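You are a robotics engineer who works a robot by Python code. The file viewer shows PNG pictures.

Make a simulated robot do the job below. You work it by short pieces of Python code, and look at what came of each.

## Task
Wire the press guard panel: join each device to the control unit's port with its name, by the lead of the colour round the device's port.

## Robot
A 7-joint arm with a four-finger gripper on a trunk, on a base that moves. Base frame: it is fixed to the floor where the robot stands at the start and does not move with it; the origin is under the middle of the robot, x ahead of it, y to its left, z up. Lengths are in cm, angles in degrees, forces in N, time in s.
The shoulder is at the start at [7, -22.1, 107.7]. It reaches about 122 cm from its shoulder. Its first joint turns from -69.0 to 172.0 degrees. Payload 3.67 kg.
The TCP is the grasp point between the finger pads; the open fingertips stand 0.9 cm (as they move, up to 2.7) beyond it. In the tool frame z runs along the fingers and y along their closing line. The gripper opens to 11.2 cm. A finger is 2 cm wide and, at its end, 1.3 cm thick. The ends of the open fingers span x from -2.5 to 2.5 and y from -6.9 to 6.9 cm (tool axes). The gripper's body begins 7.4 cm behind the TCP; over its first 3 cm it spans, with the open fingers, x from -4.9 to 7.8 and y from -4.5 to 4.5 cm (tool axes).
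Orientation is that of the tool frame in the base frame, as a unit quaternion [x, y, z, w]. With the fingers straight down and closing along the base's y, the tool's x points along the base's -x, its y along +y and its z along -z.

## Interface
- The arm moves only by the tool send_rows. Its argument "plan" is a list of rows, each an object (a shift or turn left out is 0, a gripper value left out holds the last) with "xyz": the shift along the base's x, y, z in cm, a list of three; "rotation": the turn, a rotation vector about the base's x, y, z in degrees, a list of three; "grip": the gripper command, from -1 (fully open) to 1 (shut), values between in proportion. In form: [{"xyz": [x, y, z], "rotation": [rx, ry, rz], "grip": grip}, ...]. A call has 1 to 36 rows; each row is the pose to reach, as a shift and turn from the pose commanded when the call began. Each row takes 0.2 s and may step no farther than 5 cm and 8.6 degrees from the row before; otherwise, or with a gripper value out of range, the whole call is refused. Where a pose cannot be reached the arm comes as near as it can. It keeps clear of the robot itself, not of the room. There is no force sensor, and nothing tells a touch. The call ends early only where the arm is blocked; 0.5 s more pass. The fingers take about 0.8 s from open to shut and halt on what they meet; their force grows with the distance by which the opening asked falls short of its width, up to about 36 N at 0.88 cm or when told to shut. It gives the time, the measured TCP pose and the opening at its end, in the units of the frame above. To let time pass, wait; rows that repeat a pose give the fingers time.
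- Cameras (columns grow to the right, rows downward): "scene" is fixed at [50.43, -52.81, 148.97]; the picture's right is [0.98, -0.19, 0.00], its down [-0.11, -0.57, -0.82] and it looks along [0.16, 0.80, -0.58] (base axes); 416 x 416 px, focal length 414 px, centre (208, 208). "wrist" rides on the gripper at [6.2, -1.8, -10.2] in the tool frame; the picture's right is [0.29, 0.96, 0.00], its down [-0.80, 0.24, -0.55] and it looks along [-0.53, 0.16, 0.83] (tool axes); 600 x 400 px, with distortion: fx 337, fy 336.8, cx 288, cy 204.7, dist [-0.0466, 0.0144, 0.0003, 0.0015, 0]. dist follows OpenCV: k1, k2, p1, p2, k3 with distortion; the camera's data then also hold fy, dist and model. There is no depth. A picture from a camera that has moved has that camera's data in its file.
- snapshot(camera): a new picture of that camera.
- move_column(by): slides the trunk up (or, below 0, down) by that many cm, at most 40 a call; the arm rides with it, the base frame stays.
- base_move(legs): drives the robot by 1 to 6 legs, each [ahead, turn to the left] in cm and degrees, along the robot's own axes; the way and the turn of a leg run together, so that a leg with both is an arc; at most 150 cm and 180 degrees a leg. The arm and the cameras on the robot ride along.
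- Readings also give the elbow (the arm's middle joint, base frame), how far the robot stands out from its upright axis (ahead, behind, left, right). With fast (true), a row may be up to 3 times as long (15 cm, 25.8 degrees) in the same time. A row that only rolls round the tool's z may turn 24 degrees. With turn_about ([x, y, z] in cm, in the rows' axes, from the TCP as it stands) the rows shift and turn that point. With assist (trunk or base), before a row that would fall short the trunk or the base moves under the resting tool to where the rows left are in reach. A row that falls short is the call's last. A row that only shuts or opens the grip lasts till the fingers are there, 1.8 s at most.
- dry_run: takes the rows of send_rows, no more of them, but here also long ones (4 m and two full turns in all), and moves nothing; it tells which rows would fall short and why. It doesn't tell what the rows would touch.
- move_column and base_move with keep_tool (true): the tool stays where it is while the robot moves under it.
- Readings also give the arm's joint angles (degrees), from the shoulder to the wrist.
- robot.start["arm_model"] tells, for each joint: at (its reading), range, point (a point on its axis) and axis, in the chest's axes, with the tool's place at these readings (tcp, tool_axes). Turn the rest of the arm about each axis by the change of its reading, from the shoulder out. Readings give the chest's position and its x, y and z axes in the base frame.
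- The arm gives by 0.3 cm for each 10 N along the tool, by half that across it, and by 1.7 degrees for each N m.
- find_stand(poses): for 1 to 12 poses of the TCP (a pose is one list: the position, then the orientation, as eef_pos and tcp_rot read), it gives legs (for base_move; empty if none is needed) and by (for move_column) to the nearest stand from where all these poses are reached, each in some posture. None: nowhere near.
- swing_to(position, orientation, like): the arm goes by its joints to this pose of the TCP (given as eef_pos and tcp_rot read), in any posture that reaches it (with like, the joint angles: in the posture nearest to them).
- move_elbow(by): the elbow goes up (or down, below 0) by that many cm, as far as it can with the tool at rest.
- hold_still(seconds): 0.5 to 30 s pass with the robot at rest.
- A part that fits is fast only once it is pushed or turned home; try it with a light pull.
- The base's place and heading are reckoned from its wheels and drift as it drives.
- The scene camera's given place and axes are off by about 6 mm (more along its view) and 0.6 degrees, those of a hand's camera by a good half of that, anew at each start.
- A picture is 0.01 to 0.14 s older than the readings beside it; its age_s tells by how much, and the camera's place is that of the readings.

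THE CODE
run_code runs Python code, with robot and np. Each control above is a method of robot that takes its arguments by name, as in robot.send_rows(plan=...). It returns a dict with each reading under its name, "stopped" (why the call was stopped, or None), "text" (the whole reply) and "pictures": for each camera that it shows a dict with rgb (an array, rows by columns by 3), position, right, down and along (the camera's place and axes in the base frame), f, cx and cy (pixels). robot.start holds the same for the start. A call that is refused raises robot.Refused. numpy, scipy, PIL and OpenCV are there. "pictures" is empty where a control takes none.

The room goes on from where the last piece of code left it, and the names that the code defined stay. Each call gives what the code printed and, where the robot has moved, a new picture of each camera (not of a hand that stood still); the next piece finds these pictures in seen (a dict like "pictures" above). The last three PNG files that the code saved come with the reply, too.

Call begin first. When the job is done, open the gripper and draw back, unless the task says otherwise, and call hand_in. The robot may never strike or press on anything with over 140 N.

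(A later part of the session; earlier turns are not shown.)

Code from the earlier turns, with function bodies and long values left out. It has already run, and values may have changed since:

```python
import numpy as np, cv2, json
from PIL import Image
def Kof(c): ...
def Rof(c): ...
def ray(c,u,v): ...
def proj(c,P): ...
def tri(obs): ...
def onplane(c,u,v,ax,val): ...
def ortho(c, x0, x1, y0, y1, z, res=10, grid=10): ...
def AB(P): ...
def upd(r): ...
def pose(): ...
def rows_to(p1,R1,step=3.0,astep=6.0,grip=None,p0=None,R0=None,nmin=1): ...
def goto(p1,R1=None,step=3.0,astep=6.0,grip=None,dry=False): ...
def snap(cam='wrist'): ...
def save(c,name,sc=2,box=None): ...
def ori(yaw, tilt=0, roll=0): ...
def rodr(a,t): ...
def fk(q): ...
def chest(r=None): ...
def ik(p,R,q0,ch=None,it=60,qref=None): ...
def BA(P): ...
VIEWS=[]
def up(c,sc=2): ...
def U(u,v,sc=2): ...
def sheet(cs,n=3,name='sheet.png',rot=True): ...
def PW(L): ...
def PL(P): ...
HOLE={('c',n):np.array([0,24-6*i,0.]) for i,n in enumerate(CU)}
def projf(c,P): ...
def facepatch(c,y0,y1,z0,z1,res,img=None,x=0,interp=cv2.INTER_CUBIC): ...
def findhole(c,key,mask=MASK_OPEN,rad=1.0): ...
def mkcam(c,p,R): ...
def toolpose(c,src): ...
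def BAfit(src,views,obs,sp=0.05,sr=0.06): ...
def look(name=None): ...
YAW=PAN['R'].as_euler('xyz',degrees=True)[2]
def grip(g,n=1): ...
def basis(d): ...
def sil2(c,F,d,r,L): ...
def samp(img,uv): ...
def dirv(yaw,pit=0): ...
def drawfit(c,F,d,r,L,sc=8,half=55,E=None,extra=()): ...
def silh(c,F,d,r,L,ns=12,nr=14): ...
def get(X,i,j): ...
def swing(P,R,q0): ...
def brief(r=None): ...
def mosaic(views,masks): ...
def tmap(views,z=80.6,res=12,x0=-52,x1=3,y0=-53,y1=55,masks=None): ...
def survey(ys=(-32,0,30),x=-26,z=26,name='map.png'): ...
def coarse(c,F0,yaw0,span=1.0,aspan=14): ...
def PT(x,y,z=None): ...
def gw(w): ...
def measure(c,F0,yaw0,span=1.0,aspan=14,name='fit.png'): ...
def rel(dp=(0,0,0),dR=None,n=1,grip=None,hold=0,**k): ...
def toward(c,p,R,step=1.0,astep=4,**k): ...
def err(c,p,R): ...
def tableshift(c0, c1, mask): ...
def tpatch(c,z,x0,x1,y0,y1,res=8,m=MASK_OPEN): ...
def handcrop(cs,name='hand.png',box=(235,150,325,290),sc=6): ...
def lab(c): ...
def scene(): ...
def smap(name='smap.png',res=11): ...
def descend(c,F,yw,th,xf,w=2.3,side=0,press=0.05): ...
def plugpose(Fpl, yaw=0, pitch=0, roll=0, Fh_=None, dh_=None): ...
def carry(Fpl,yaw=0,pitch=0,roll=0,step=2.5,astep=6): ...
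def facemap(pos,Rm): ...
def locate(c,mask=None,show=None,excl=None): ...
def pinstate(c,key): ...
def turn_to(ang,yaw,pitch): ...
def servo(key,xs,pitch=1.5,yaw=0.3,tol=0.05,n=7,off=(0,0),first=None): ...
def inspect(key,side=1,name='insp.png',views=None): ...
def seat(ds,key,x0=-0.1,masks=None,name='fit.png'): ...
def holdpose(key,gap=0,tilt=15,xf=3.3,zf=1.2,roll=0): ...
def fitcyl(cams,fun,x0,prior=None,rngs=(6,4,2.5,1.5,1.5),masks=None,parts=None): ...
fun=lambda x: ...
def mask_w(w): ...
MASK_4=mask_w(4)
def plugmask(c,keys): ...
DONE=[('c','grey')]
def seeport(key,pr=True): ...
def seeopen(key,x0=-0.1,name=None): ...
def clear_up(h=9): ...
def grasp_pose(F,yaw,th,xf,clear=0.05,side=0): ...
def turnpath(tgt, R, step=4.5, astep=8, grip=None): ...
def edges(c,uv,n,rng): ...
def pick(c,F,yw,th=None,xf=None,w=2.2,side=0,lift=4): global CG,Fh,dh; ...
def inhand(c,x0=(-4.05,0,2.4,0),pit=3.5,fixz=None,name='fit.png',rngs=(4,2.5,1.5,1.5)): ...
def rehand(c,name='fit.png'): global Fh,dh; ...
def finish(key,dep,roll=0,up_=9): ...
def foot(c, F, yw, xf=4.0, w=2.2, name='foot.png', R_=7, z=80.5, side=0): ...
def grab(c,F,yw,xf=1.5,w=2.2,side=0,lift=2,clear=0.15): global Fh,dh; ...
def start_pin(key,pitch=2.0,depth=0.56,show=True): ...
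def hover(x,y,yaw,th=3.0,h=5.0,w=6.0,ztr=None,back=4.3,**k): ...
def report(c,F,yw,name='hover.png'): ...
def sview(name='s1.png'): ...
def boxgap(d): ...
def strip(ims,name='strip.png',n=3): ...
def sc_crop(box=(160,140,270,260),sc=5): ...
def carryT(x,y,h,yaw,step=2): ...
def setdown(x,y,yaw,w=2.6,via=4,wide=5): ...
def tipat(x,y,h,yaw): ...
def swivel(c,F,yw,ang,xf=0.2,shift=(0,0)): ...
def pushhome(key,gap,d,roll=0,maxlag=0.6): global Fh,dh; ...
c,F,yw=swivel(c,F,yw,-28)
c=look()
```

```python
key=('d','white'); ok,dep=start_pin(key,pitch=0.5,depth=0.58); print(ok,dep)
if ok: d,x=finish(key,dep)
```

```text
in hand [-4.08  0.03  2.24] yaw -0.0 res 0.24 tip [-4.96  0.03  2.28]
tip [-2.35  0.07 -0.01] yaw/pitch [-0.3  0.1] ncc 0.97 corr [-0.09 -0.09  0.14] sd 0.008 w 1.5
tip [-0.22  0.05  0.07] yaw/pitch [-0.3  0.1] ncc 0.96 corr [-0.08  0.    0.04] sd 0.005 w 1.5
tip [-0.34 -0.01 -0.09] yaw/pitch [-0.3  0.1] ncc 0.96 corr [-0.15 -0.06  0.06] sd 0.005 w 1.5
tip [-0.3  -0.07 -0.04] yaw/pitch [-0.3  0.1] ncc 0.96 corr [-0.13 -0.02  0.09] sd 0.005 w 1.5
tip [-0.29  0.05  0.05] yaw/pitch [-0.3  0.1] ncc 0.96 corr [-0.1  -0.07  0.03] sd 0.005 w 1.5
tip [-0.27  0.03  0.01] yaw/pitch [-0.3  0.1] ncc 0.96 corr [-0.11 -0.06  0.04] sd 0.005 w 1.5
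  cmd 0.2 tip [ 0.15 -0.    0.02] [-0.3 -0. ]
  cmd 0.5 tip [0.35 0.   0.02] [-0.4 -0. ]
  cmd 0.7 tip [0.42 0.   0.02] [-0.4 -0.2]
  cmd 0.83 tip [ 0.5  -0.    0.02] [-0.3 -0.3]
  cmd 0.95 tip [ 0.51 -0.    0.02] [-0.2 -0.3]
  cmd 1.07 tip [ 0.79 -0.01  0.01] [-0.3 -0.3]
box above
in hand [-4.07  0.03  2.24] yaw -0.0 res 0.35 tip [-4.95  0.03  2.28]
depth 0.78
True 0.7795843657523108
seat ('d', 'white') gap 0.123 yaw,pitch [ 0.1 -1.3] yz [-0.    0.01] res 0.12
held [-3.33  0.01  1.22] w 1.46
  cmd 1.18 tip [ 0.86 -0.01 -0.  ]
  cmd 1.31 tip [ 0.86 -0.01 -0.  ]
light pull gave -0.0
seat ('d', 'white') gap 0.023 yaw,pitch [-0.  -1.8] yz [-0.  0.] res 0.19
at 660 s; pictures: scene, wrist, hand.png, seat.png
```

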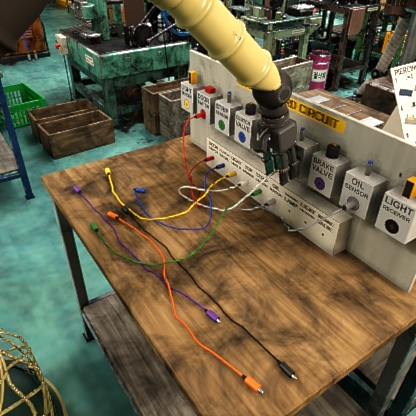

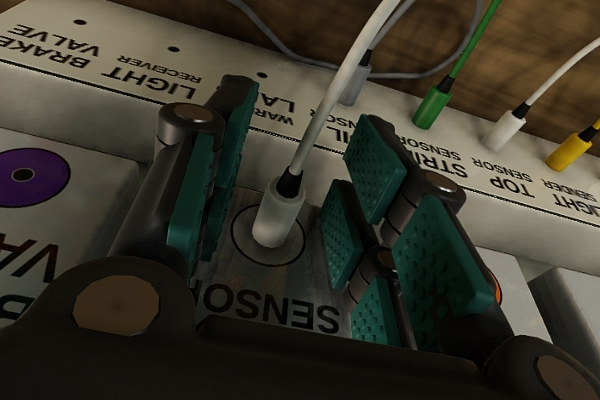

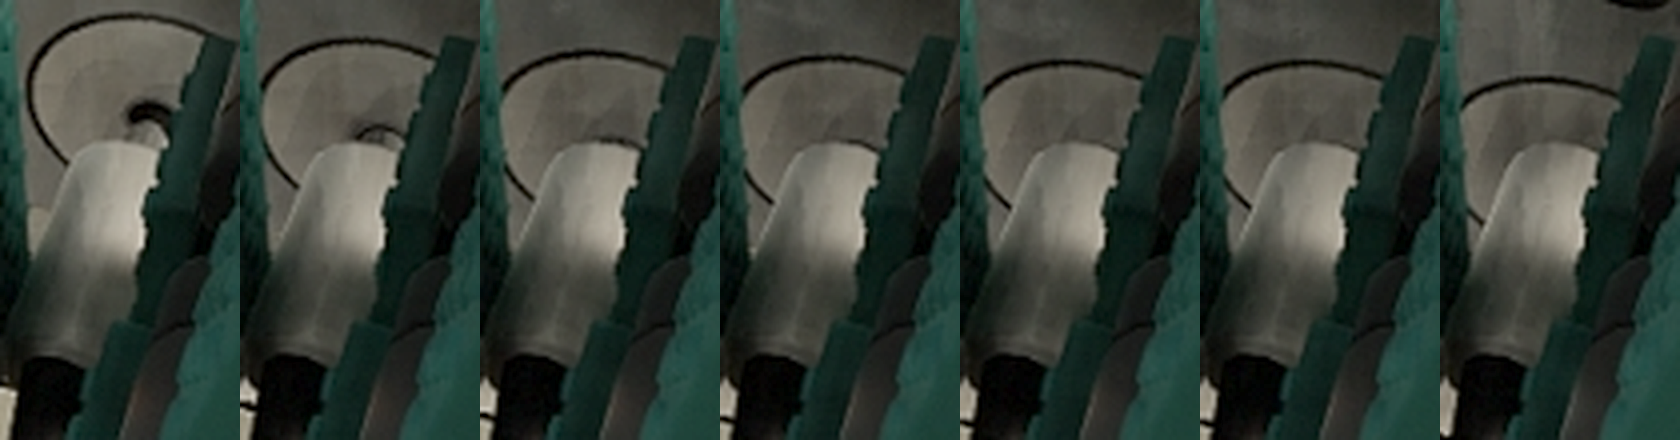

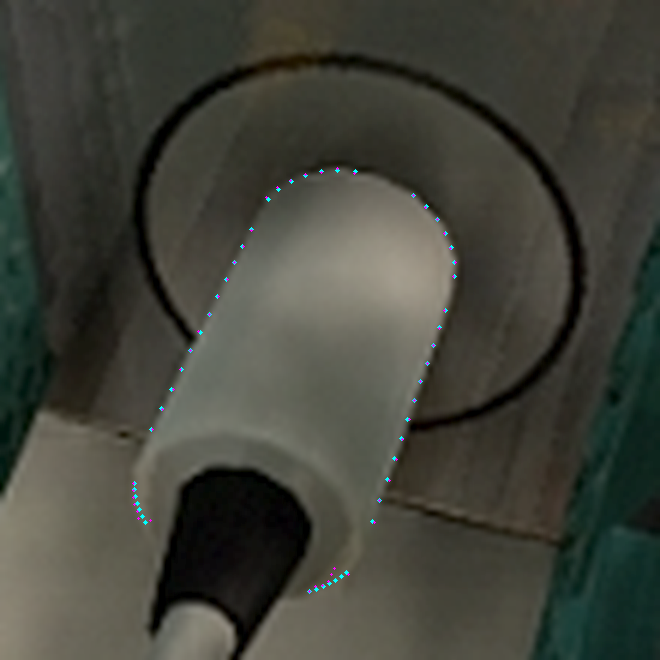

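```python
clear_up(6); goto(PW((-22,-5,22)),ori(YAW-10,3)); goto(PW((-28,20,16)),ori(YAW-30,3),grip=gw(6))
c,F,yw=hover(-25,23.5,-45,span=2,aspan=30); up(c,2).save('w.png')
```

```text
t 670.9 PL [-28.07  26.64   3.44] w 5.96 J [135, -11, 27, 105, -26, -32, 96] elb [-49.   7.  64.] stop None
plug [-25.49  23.43] yaw -50.5 res 0.2 score 13.0
at 671 s; pictures: scene, wrist, hover.png, w.png
```

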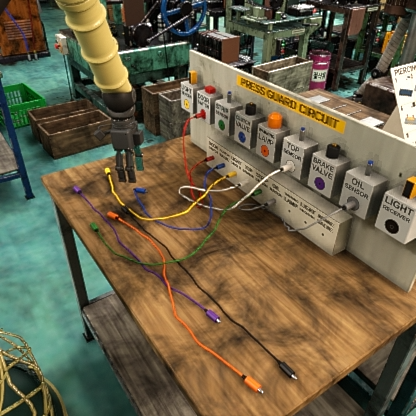

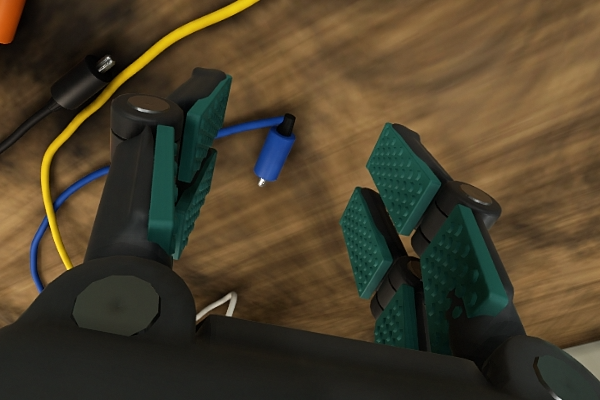

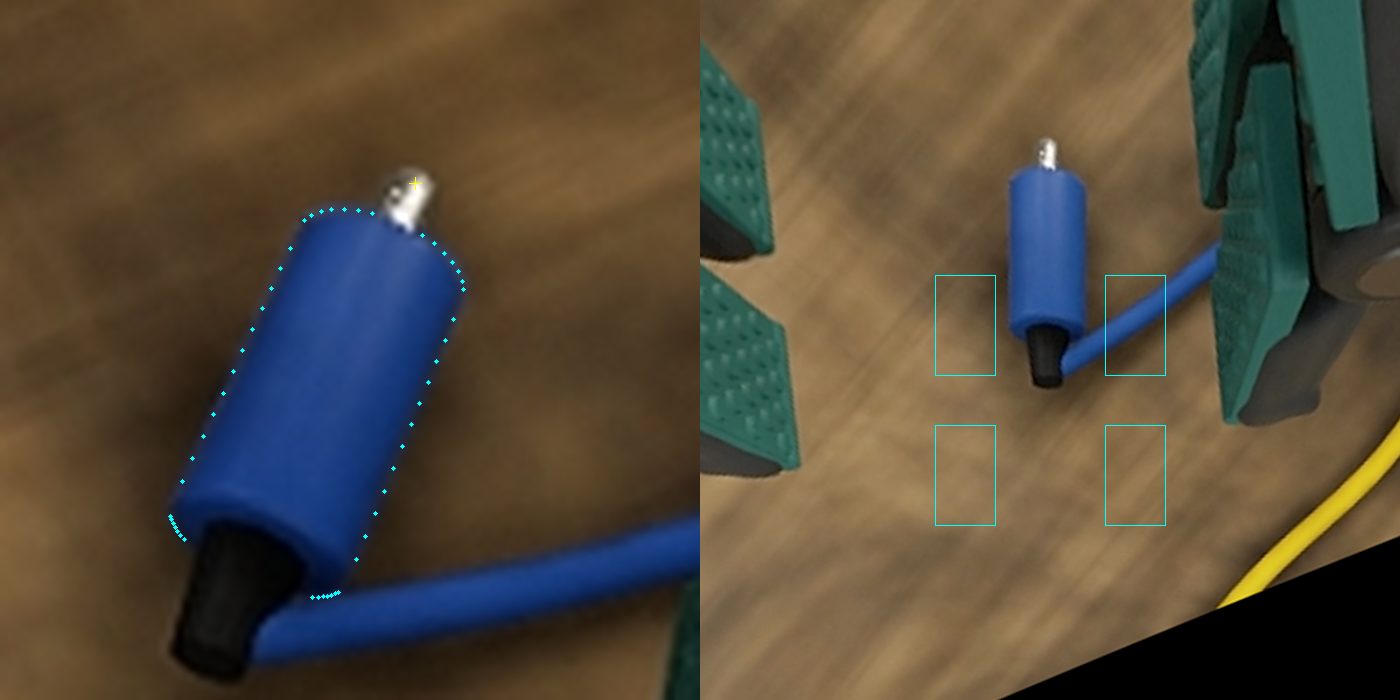

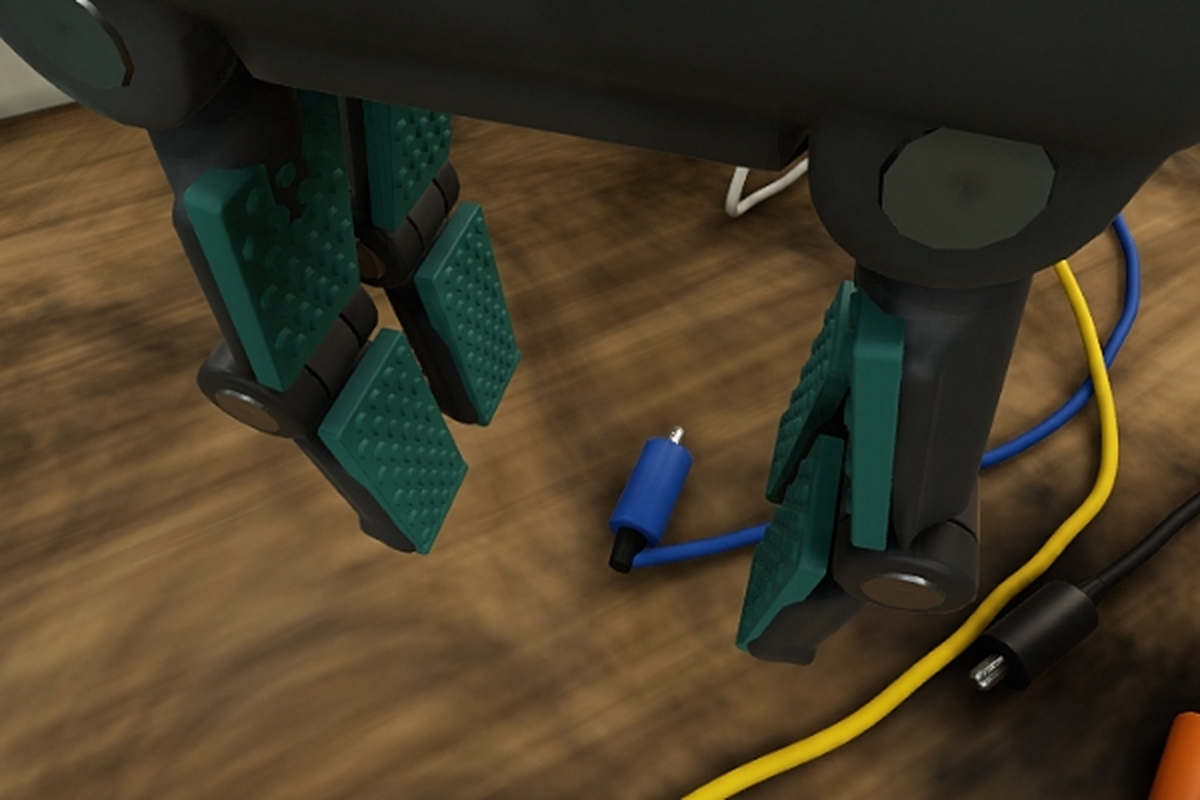

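```python
c,F,yw=swivel(c,F,yw,122,xf=-0.9); brief()
```

```text
down [-0.08 -0.09 -0.09] [-0.25  0.2   0.04]
closed w 1.51 [-0.05 -0.1  -0.1 ] [-0.25  0.2   0.04]
plug [-26.99  29.43] yaw 69.4 res 0.19 score 18.5
t 689.7 PL [-27.73  25.98   3.98] w 4.93 J [122, 8, 45, 104, -59, -49, 2] elb [-42.  -9.  56.] stop None
at 690 s; pictures: scene, wrist, w.png, hover.png
```

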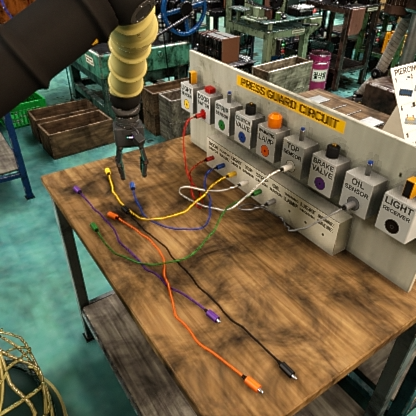

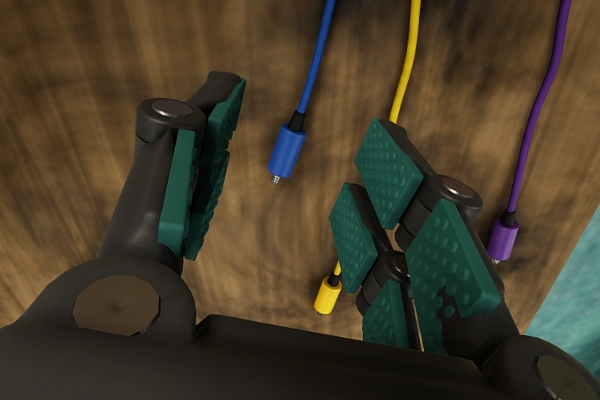

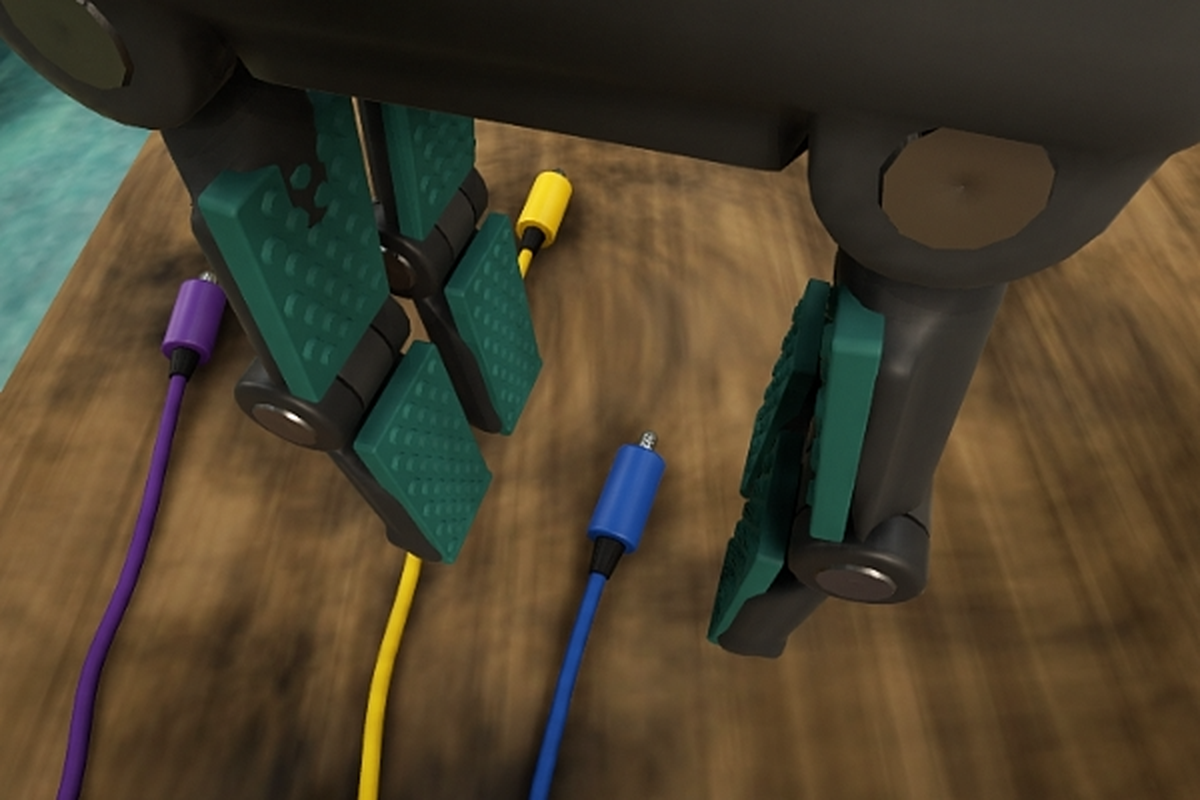

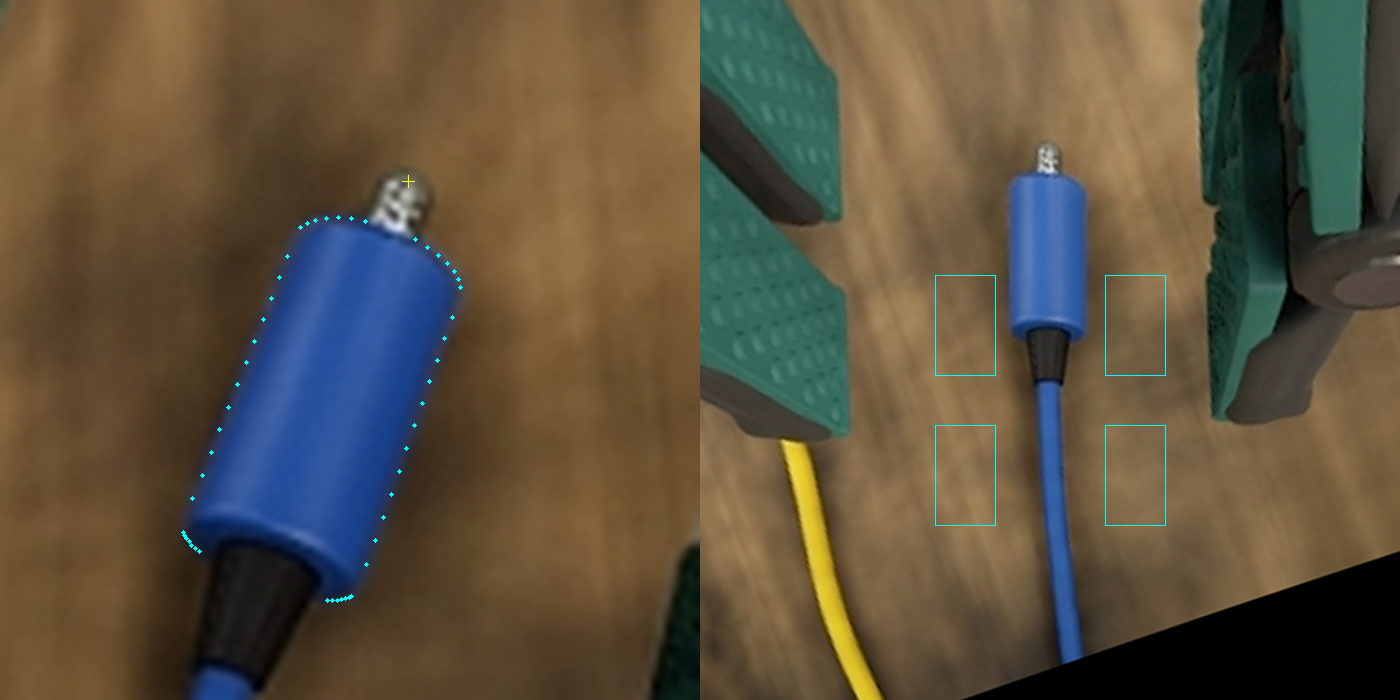

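```python
c=pick(c,F,yw,th=3,xf=4.0,w=2.2)
carry((-23,28,2),55,0); carry((-18,23,6),30,0); s1=scene(); carry((-11,16,10),10,0); carry((-3,10,12.9),0,0.5); upd(robot.move_elbow(by=8)); brief(); sview(); c=look(); up(c,2).save('w.png')
```

```text
above [-0.05 -0.05  0.48] [-0.22  0.06  0.21]
down [ 0.15 -0.06 -0.03] [-0.21  0.13 -0.32]
closed w 1.48 [ 0.08 -0.06 -0.09] [-0.28  0.14 -0.32]
w 1.48
in hand [-4.22  0.03  2.24] yaw 0.0 res 0.16 tip [-5.1   0.03  2.28]
t 703.8 PL [-7.58  9.93 14.81] w 1.46 J [133, 0, 15, 83, -15, -49, 22] elb [-47.  -4.  64.] stop None
at 704 s; pictures: scene, wrist, hand.png, s1.png, w.png
```

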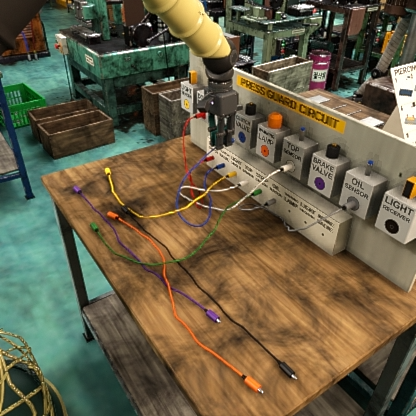

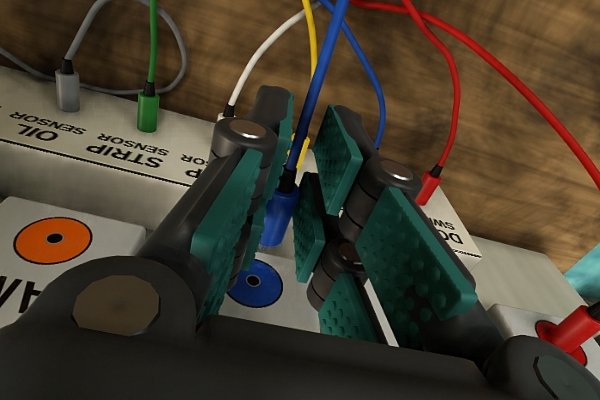

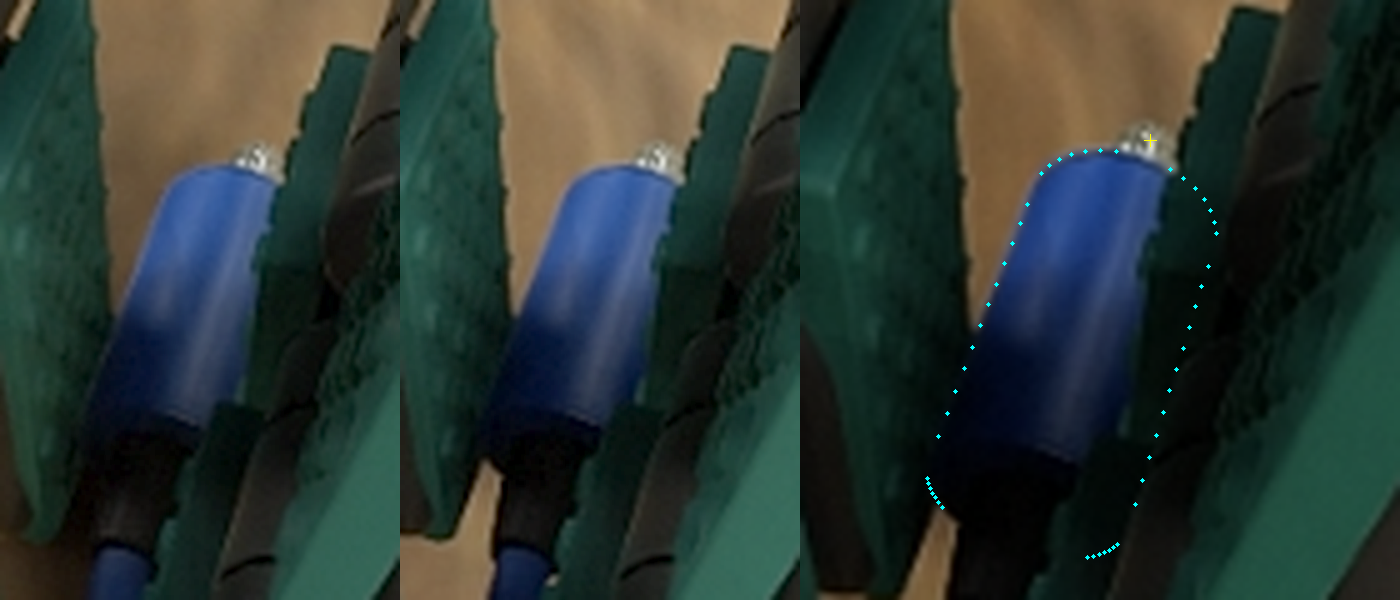

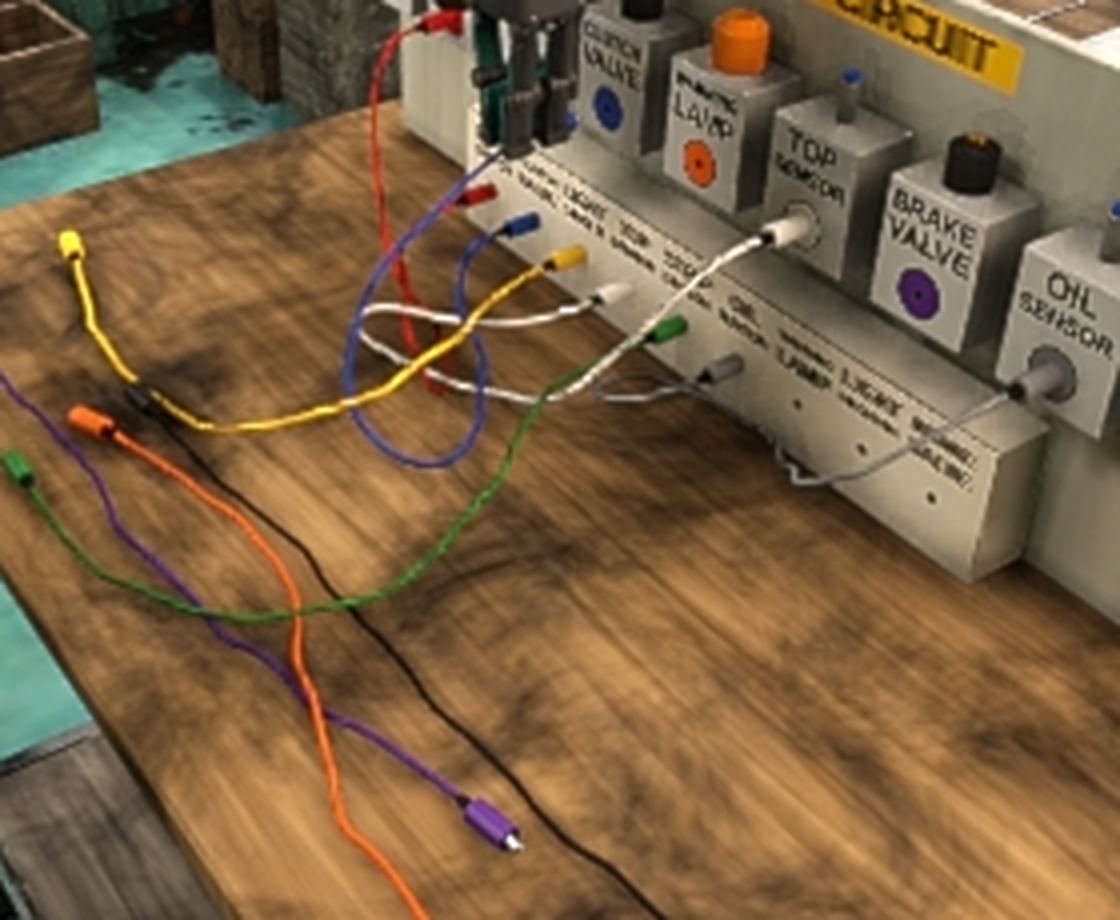

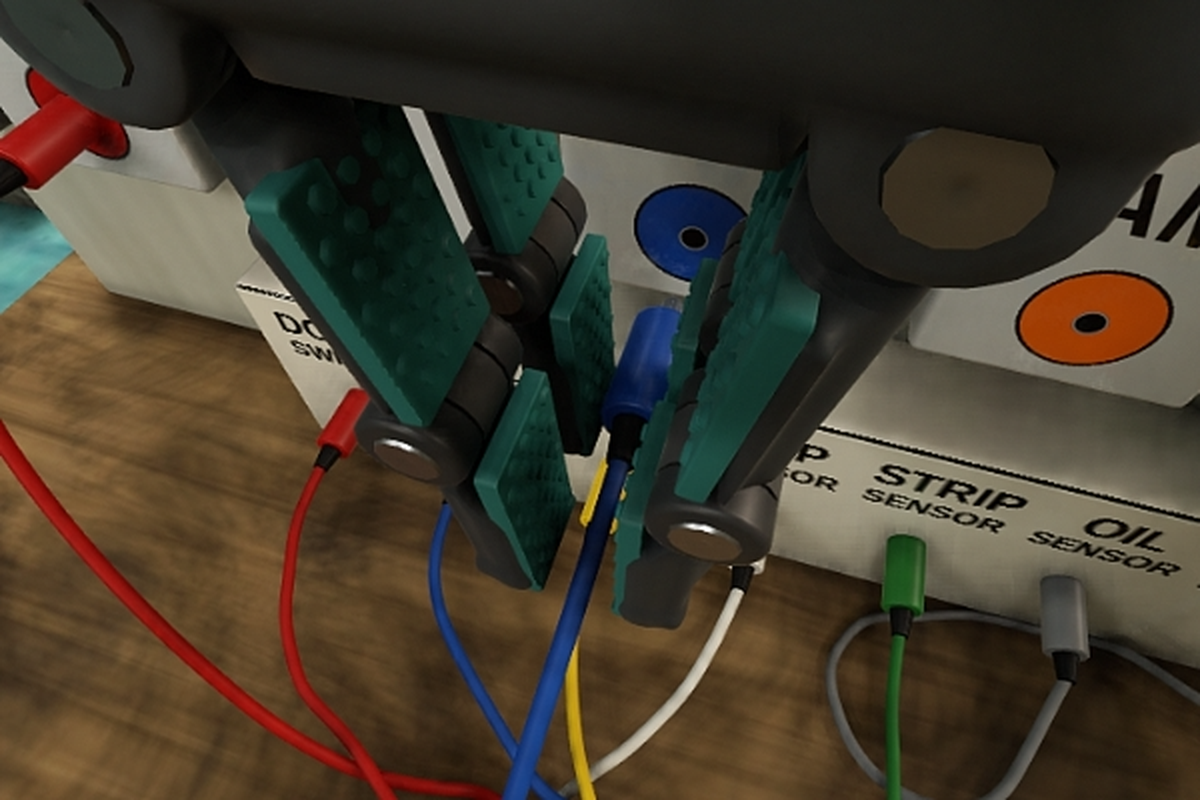

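```python
def zoomport(d,key,sc=8,half=32,gam=.7):
    uv=projf(d,PW(HOLE[key]+[-1.2,0,0])[None])[0];u,v=int(round(uv[0])),int(round(uv[1]))
    im=np.pad(d['rgb'],((half,half),(half,half),(0,0)))
    if not(0<=u<600 and 0<=v<400):return np.zeros((2*half*sc,2*half*sc,3),np.uint8)
    a=im[v:v+2*half,u:u+2*half][::-1,::-1];a=cv2.resize(a,None,fx=sc,fy=sc,interpolation=cv2.INTER_CUBIC);return (255*(a/255.)**gam).astype(np.uint8)
cur=locate(c,excl=plugmask(c,DONE))
cands=[v for v in VIEWS[-60:] if abs(PL(v['tp'])[1]+10)<1 and PL(v['tp'])[2]>13]
print(len(cands),[PL(v['tp']).round(1).tolist() for v in cands])
v0=locate(cands[0],excl=plugmask(cands[0],DONE)); v1=locate(cands[-1],MASK_4,excl=plugmask(cands[-1],DONE))
for d,ks in ((cur,['red','green','grey']),(v0,['blue','yellow','white']),(v1,['green','white','yellow'])):
    for k in ks:
        try: seat([d],('c',k),0,masks=[np.ones((400,600),bool)],name=None)
        except Exception as e: print(k,e)
Image.fromarray(np.vstack([np.hstack([zoomport(cur,('c',k),6) for k in ['red','green','grey']]),np.hstack([zoomport(v0,('c',k),6) for k in ['blue','yellow','white']]),np.hstack([zoomport(v1,('c',k),6) for k in ['yellow','white','green']])])).save('z.png')
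```

```text
21 [[-7.3, -9.8, 14.8], [-7.3, -9.8, 14.8], [-7.3, -9.8, 14.8], [-5.2, -9.9, 15.0], [-5.2, -9.9, 14.8], [-5.2, -10.0, 14.8], [-5.2, -9.9, 14.9], [-5.2, -9.9, 14.9], [-4.8, -10.0, 14.9], [-4.6, -10.0, 15.0], [-4.5, -10.0, 15.0], [-4.4, -10.0, 14.9], [-4.4, -10.0, 14.9], [-4.1, -10.0, 14.9], [-3.7, -10.1, 13.3], [-3.5, -9.9, 13.1], [-3.6, -10.0, 13.2], [-3.4, -9.9, 13.2], [-3.4, -9.9, 13.2], [-3.4, -9.9, 13.2], [-3.4, -9.8, 13.2]]
seat ('c', 'red') gap 0.037 yaw,pitch [ 3.  -2.6] yz [-0.03 -0.02] res 0.18
seat ('c', 'green') gap 0.088 yaw,pitch [-2.1 -3.3] yz [-0.02 -0.  ] res 0.13
seat ('c', 'grey') gap 0.049 yaw,pitch [-2.1 -0.2] yz [-0.  0.] res 0.12
seat ('c', 'blue') gap 0.003 yaw,pitch [ 1.1 -1. ] yz [ 0.01 -0.  ] res 0.09
seat ('c', 'yellow') gap 0.052 yaw,pitch [ 2.9 -1.2] yz [ 0. -0.] res 0.13
seat ('c', 'white') gap 0.064 yaw,pitch [ 1.4 -2.2] yz [-0.02 -0.01] res 0.1
seat ('c', 'green') gap 0.098 yaw,pitch [ 3.9 -4.8] yz [-0.   -0.01] res 0.21
seat ('c', 'white') gap 0.048 yaw,pitch [ 0.5 -0.8] yz [-0.02 -0.  ] res 0.14
seat ('c', 'yellow') gap 0.05 yaw,pitch [ 3.3 -0.9] yz [ 0.01 -0.01] res 0.13
at 704 s; pictures: z.png
```

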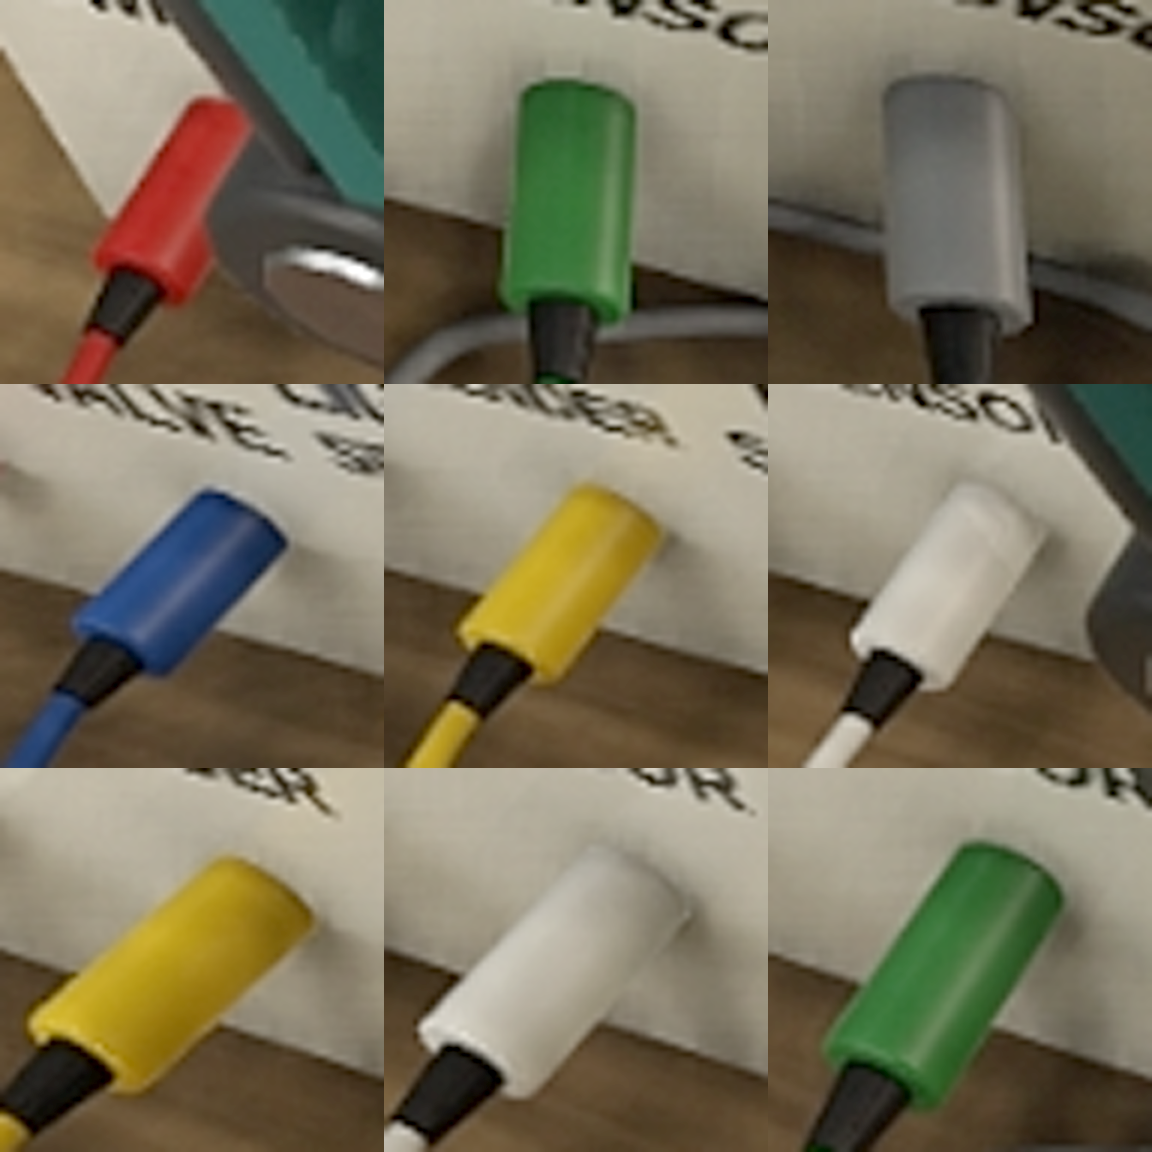

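```python
key=('d','blue'); ok,dep=start_pin(key,pitch=0.5,depth=0.58); print(ok,dep)
if ok: d,x=finish(key,dep)
```

```text
in hand [-4.2   0.03  2.24] yaw -0.0 res 0.18 tip [-5.08  0.03  2.28]
tip [-2.43 -0.09 -0.05] yaw/pitch [0.  0.5] ncc 0.97 corr [-0.08 -0.06  0.06] sd 0.009 w 1.46
tip [-0.25 -0.01 -0.01] yaw/pitch [0.1 0.5] ncc 0.96 corr [-0.09 -0.04 -0.  ] sd 0.005 w 1.46
  cmd 0.2 tip [ 0.11 -0.03 -0.04] [0.2 0.5]
  cmd 0.5 tip [ 0.36 -0.02 -0.03] [0.1 0.3]
  cmd 0.7 tip [ 0.42 -0.02 -0.03] [-0.   0.1]
  cmd 0.83 tip [ 0.47 -0.02 -0.03] [0.1 0.1]
  cmd 0.95 tip [ 0.53 -0.02 -0.03] [0.2 0. ]
  cmd 1.07 tip [ 0.85 -0.02 -0.03] [0.1 0.2]
box above
in hand [-4.2   0.03  2.24] yaw 0.0 res 0.32 tip [-5.08  0.03  2.28]
depth 0.85
True 0.8538463499518067
seat ('d', 'blue') gap 0.07 yaw,pitch [ 0.8 -1.1] yz [-0.02 -0.  ] res 0.12
held [-3.28  0.01  1.11] w 1.44
  cmd 1.18 tip [ 0.86 -0.01 -0.  ]
  cmd 1.31 tip [ 0.86 -0.01 -0.  ]
light pull gave 0.002
seat ('d', 'blue') gap 0.03 yaw,pitch [-0.2 -1.5] yz [-0.01 -0.01] res 0.15
at 719 s; pictures: scene, wrist, hand.png, seat.png
```

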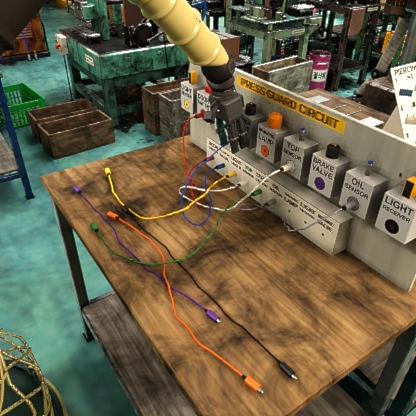

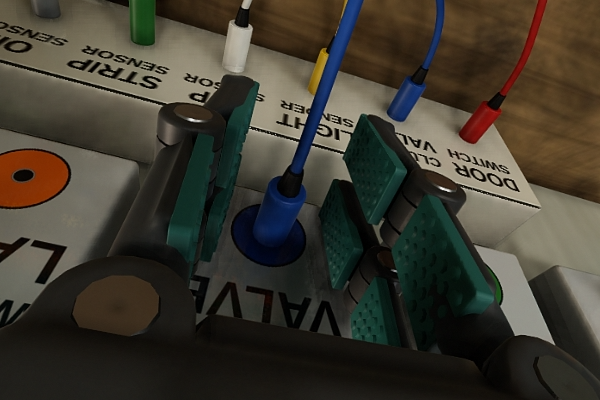

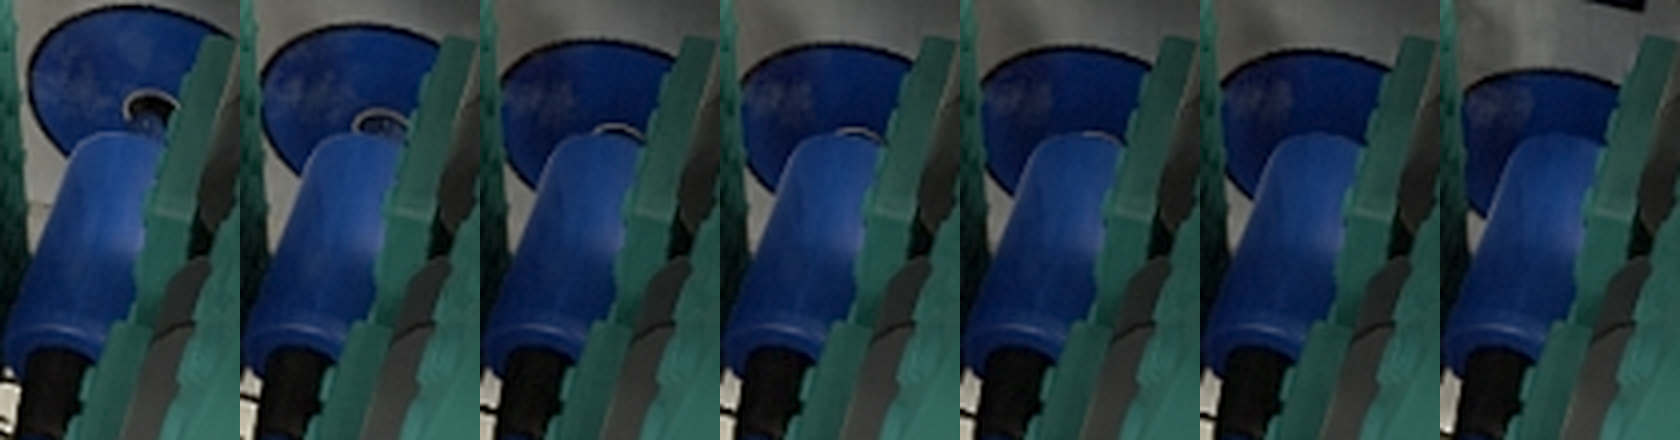

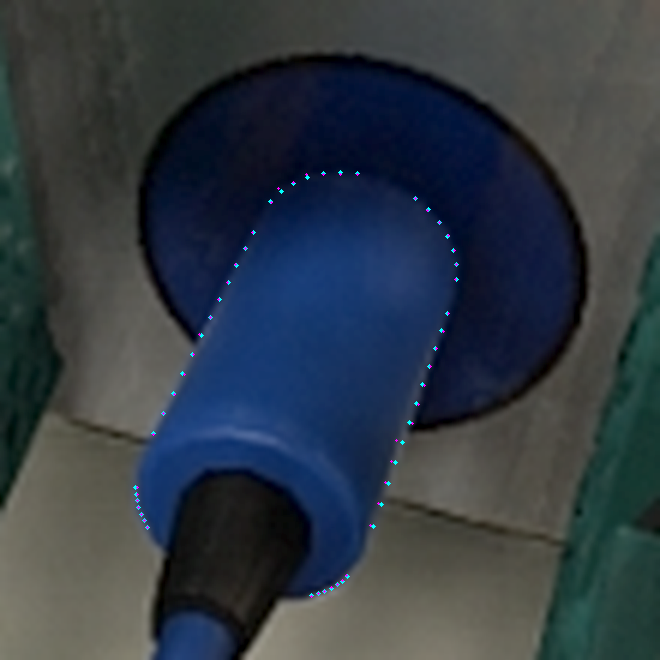

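```python
clear_up(6); goto(PW((-24,16,22)),ori(YAW+25,3)); goto(PW((-31,37,14)),ori(YAW+75,3),grip=gw(6))
c,F,yw=hover(-30,42.2,80,span=2,aspan=25); up(c,2).save('w.png')
```

```text
t 726.8 PL [-30.55  37.81   3.2 ] w 5.97 J [129, -11, 38, 99, -36, -37, -16] elb [-46.   8.  60.] stop None
plug [-29.99  41.91] yaw 76.2 res 0.09 score 12.8
at 727 s; pictures: scene, wrist, hover.png, w.png
```

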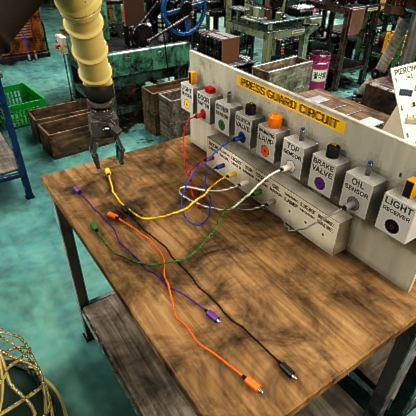

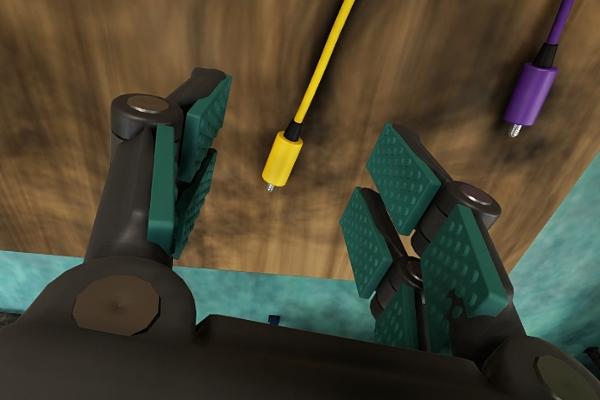

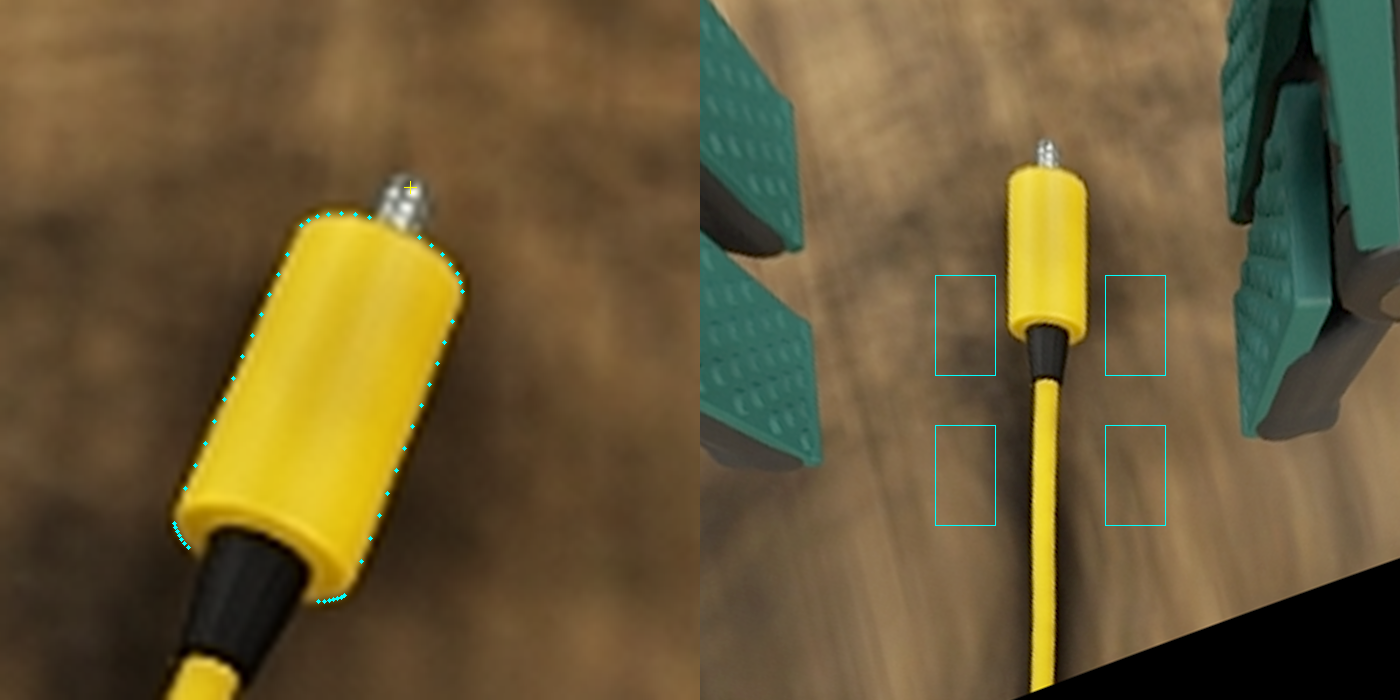

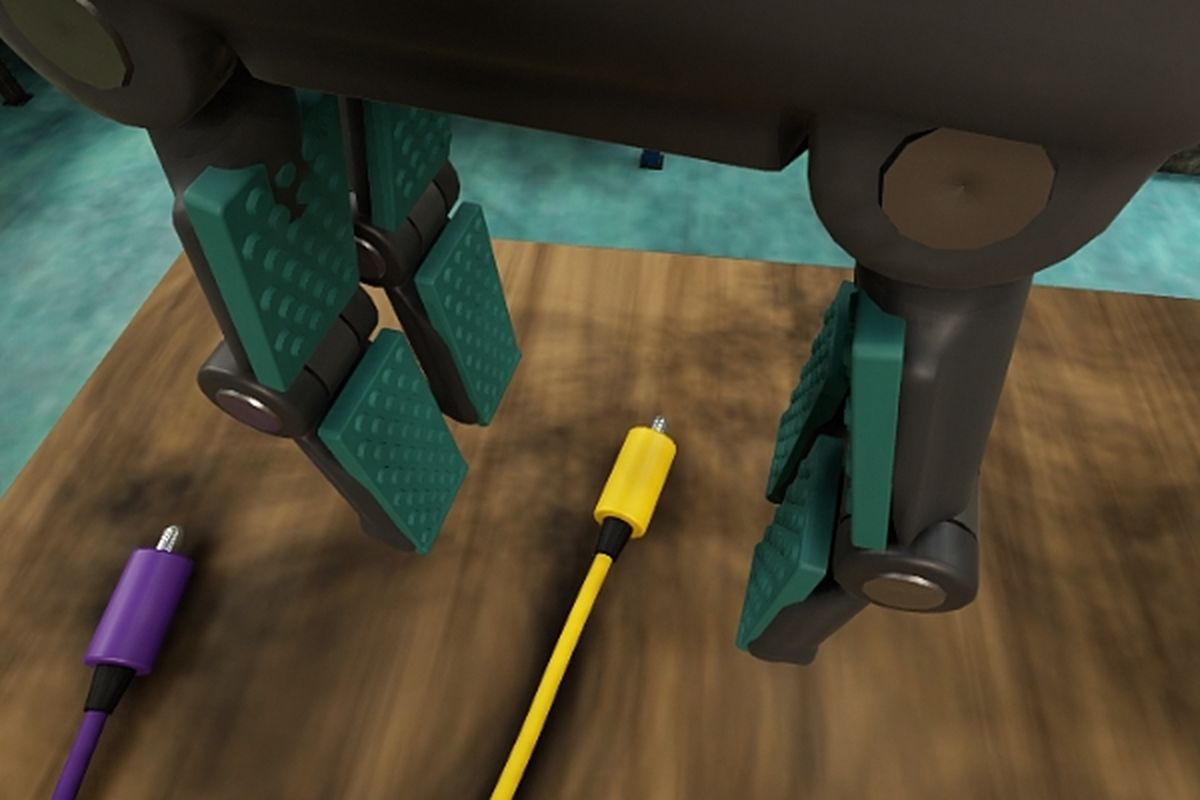

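```python
c=pick(c,F,yw,th=3,xf=4.0,w=2.2)
carry((-23,42,3),60,0); carry((-15,41,8),35,0); carry((-8,40,11),12,0); brief(); c_=scene(); save(c_,'s1.png',5,(90,80,320,270)); c=look(); up(c,2).save('w.png')
```

```text
above [0.1  0.03 0.45] [-0.02 -0.05 -0.22]
down [ 0.   -0.04 -0.06] [-0.03 -0.07 -0.15]
closed w 1.51 [ 0.01 -0.05 -0.07] [ 0.03 -0.01 -0.14]
w 1.51
in hand [-4.01  0.03  2.24] yaw 0.1 res 0.2 tip [-4.88  0.03  2.29]
t 736.4 PL [-12.08  39.21  12.95] w 1.52 J [126, -15, 31, 70, -21, -56, 32] elb [-45.  11.  57.] stop None
at 736 s; pictures: scene, wrist, hand.png, s1.png, w.png
```

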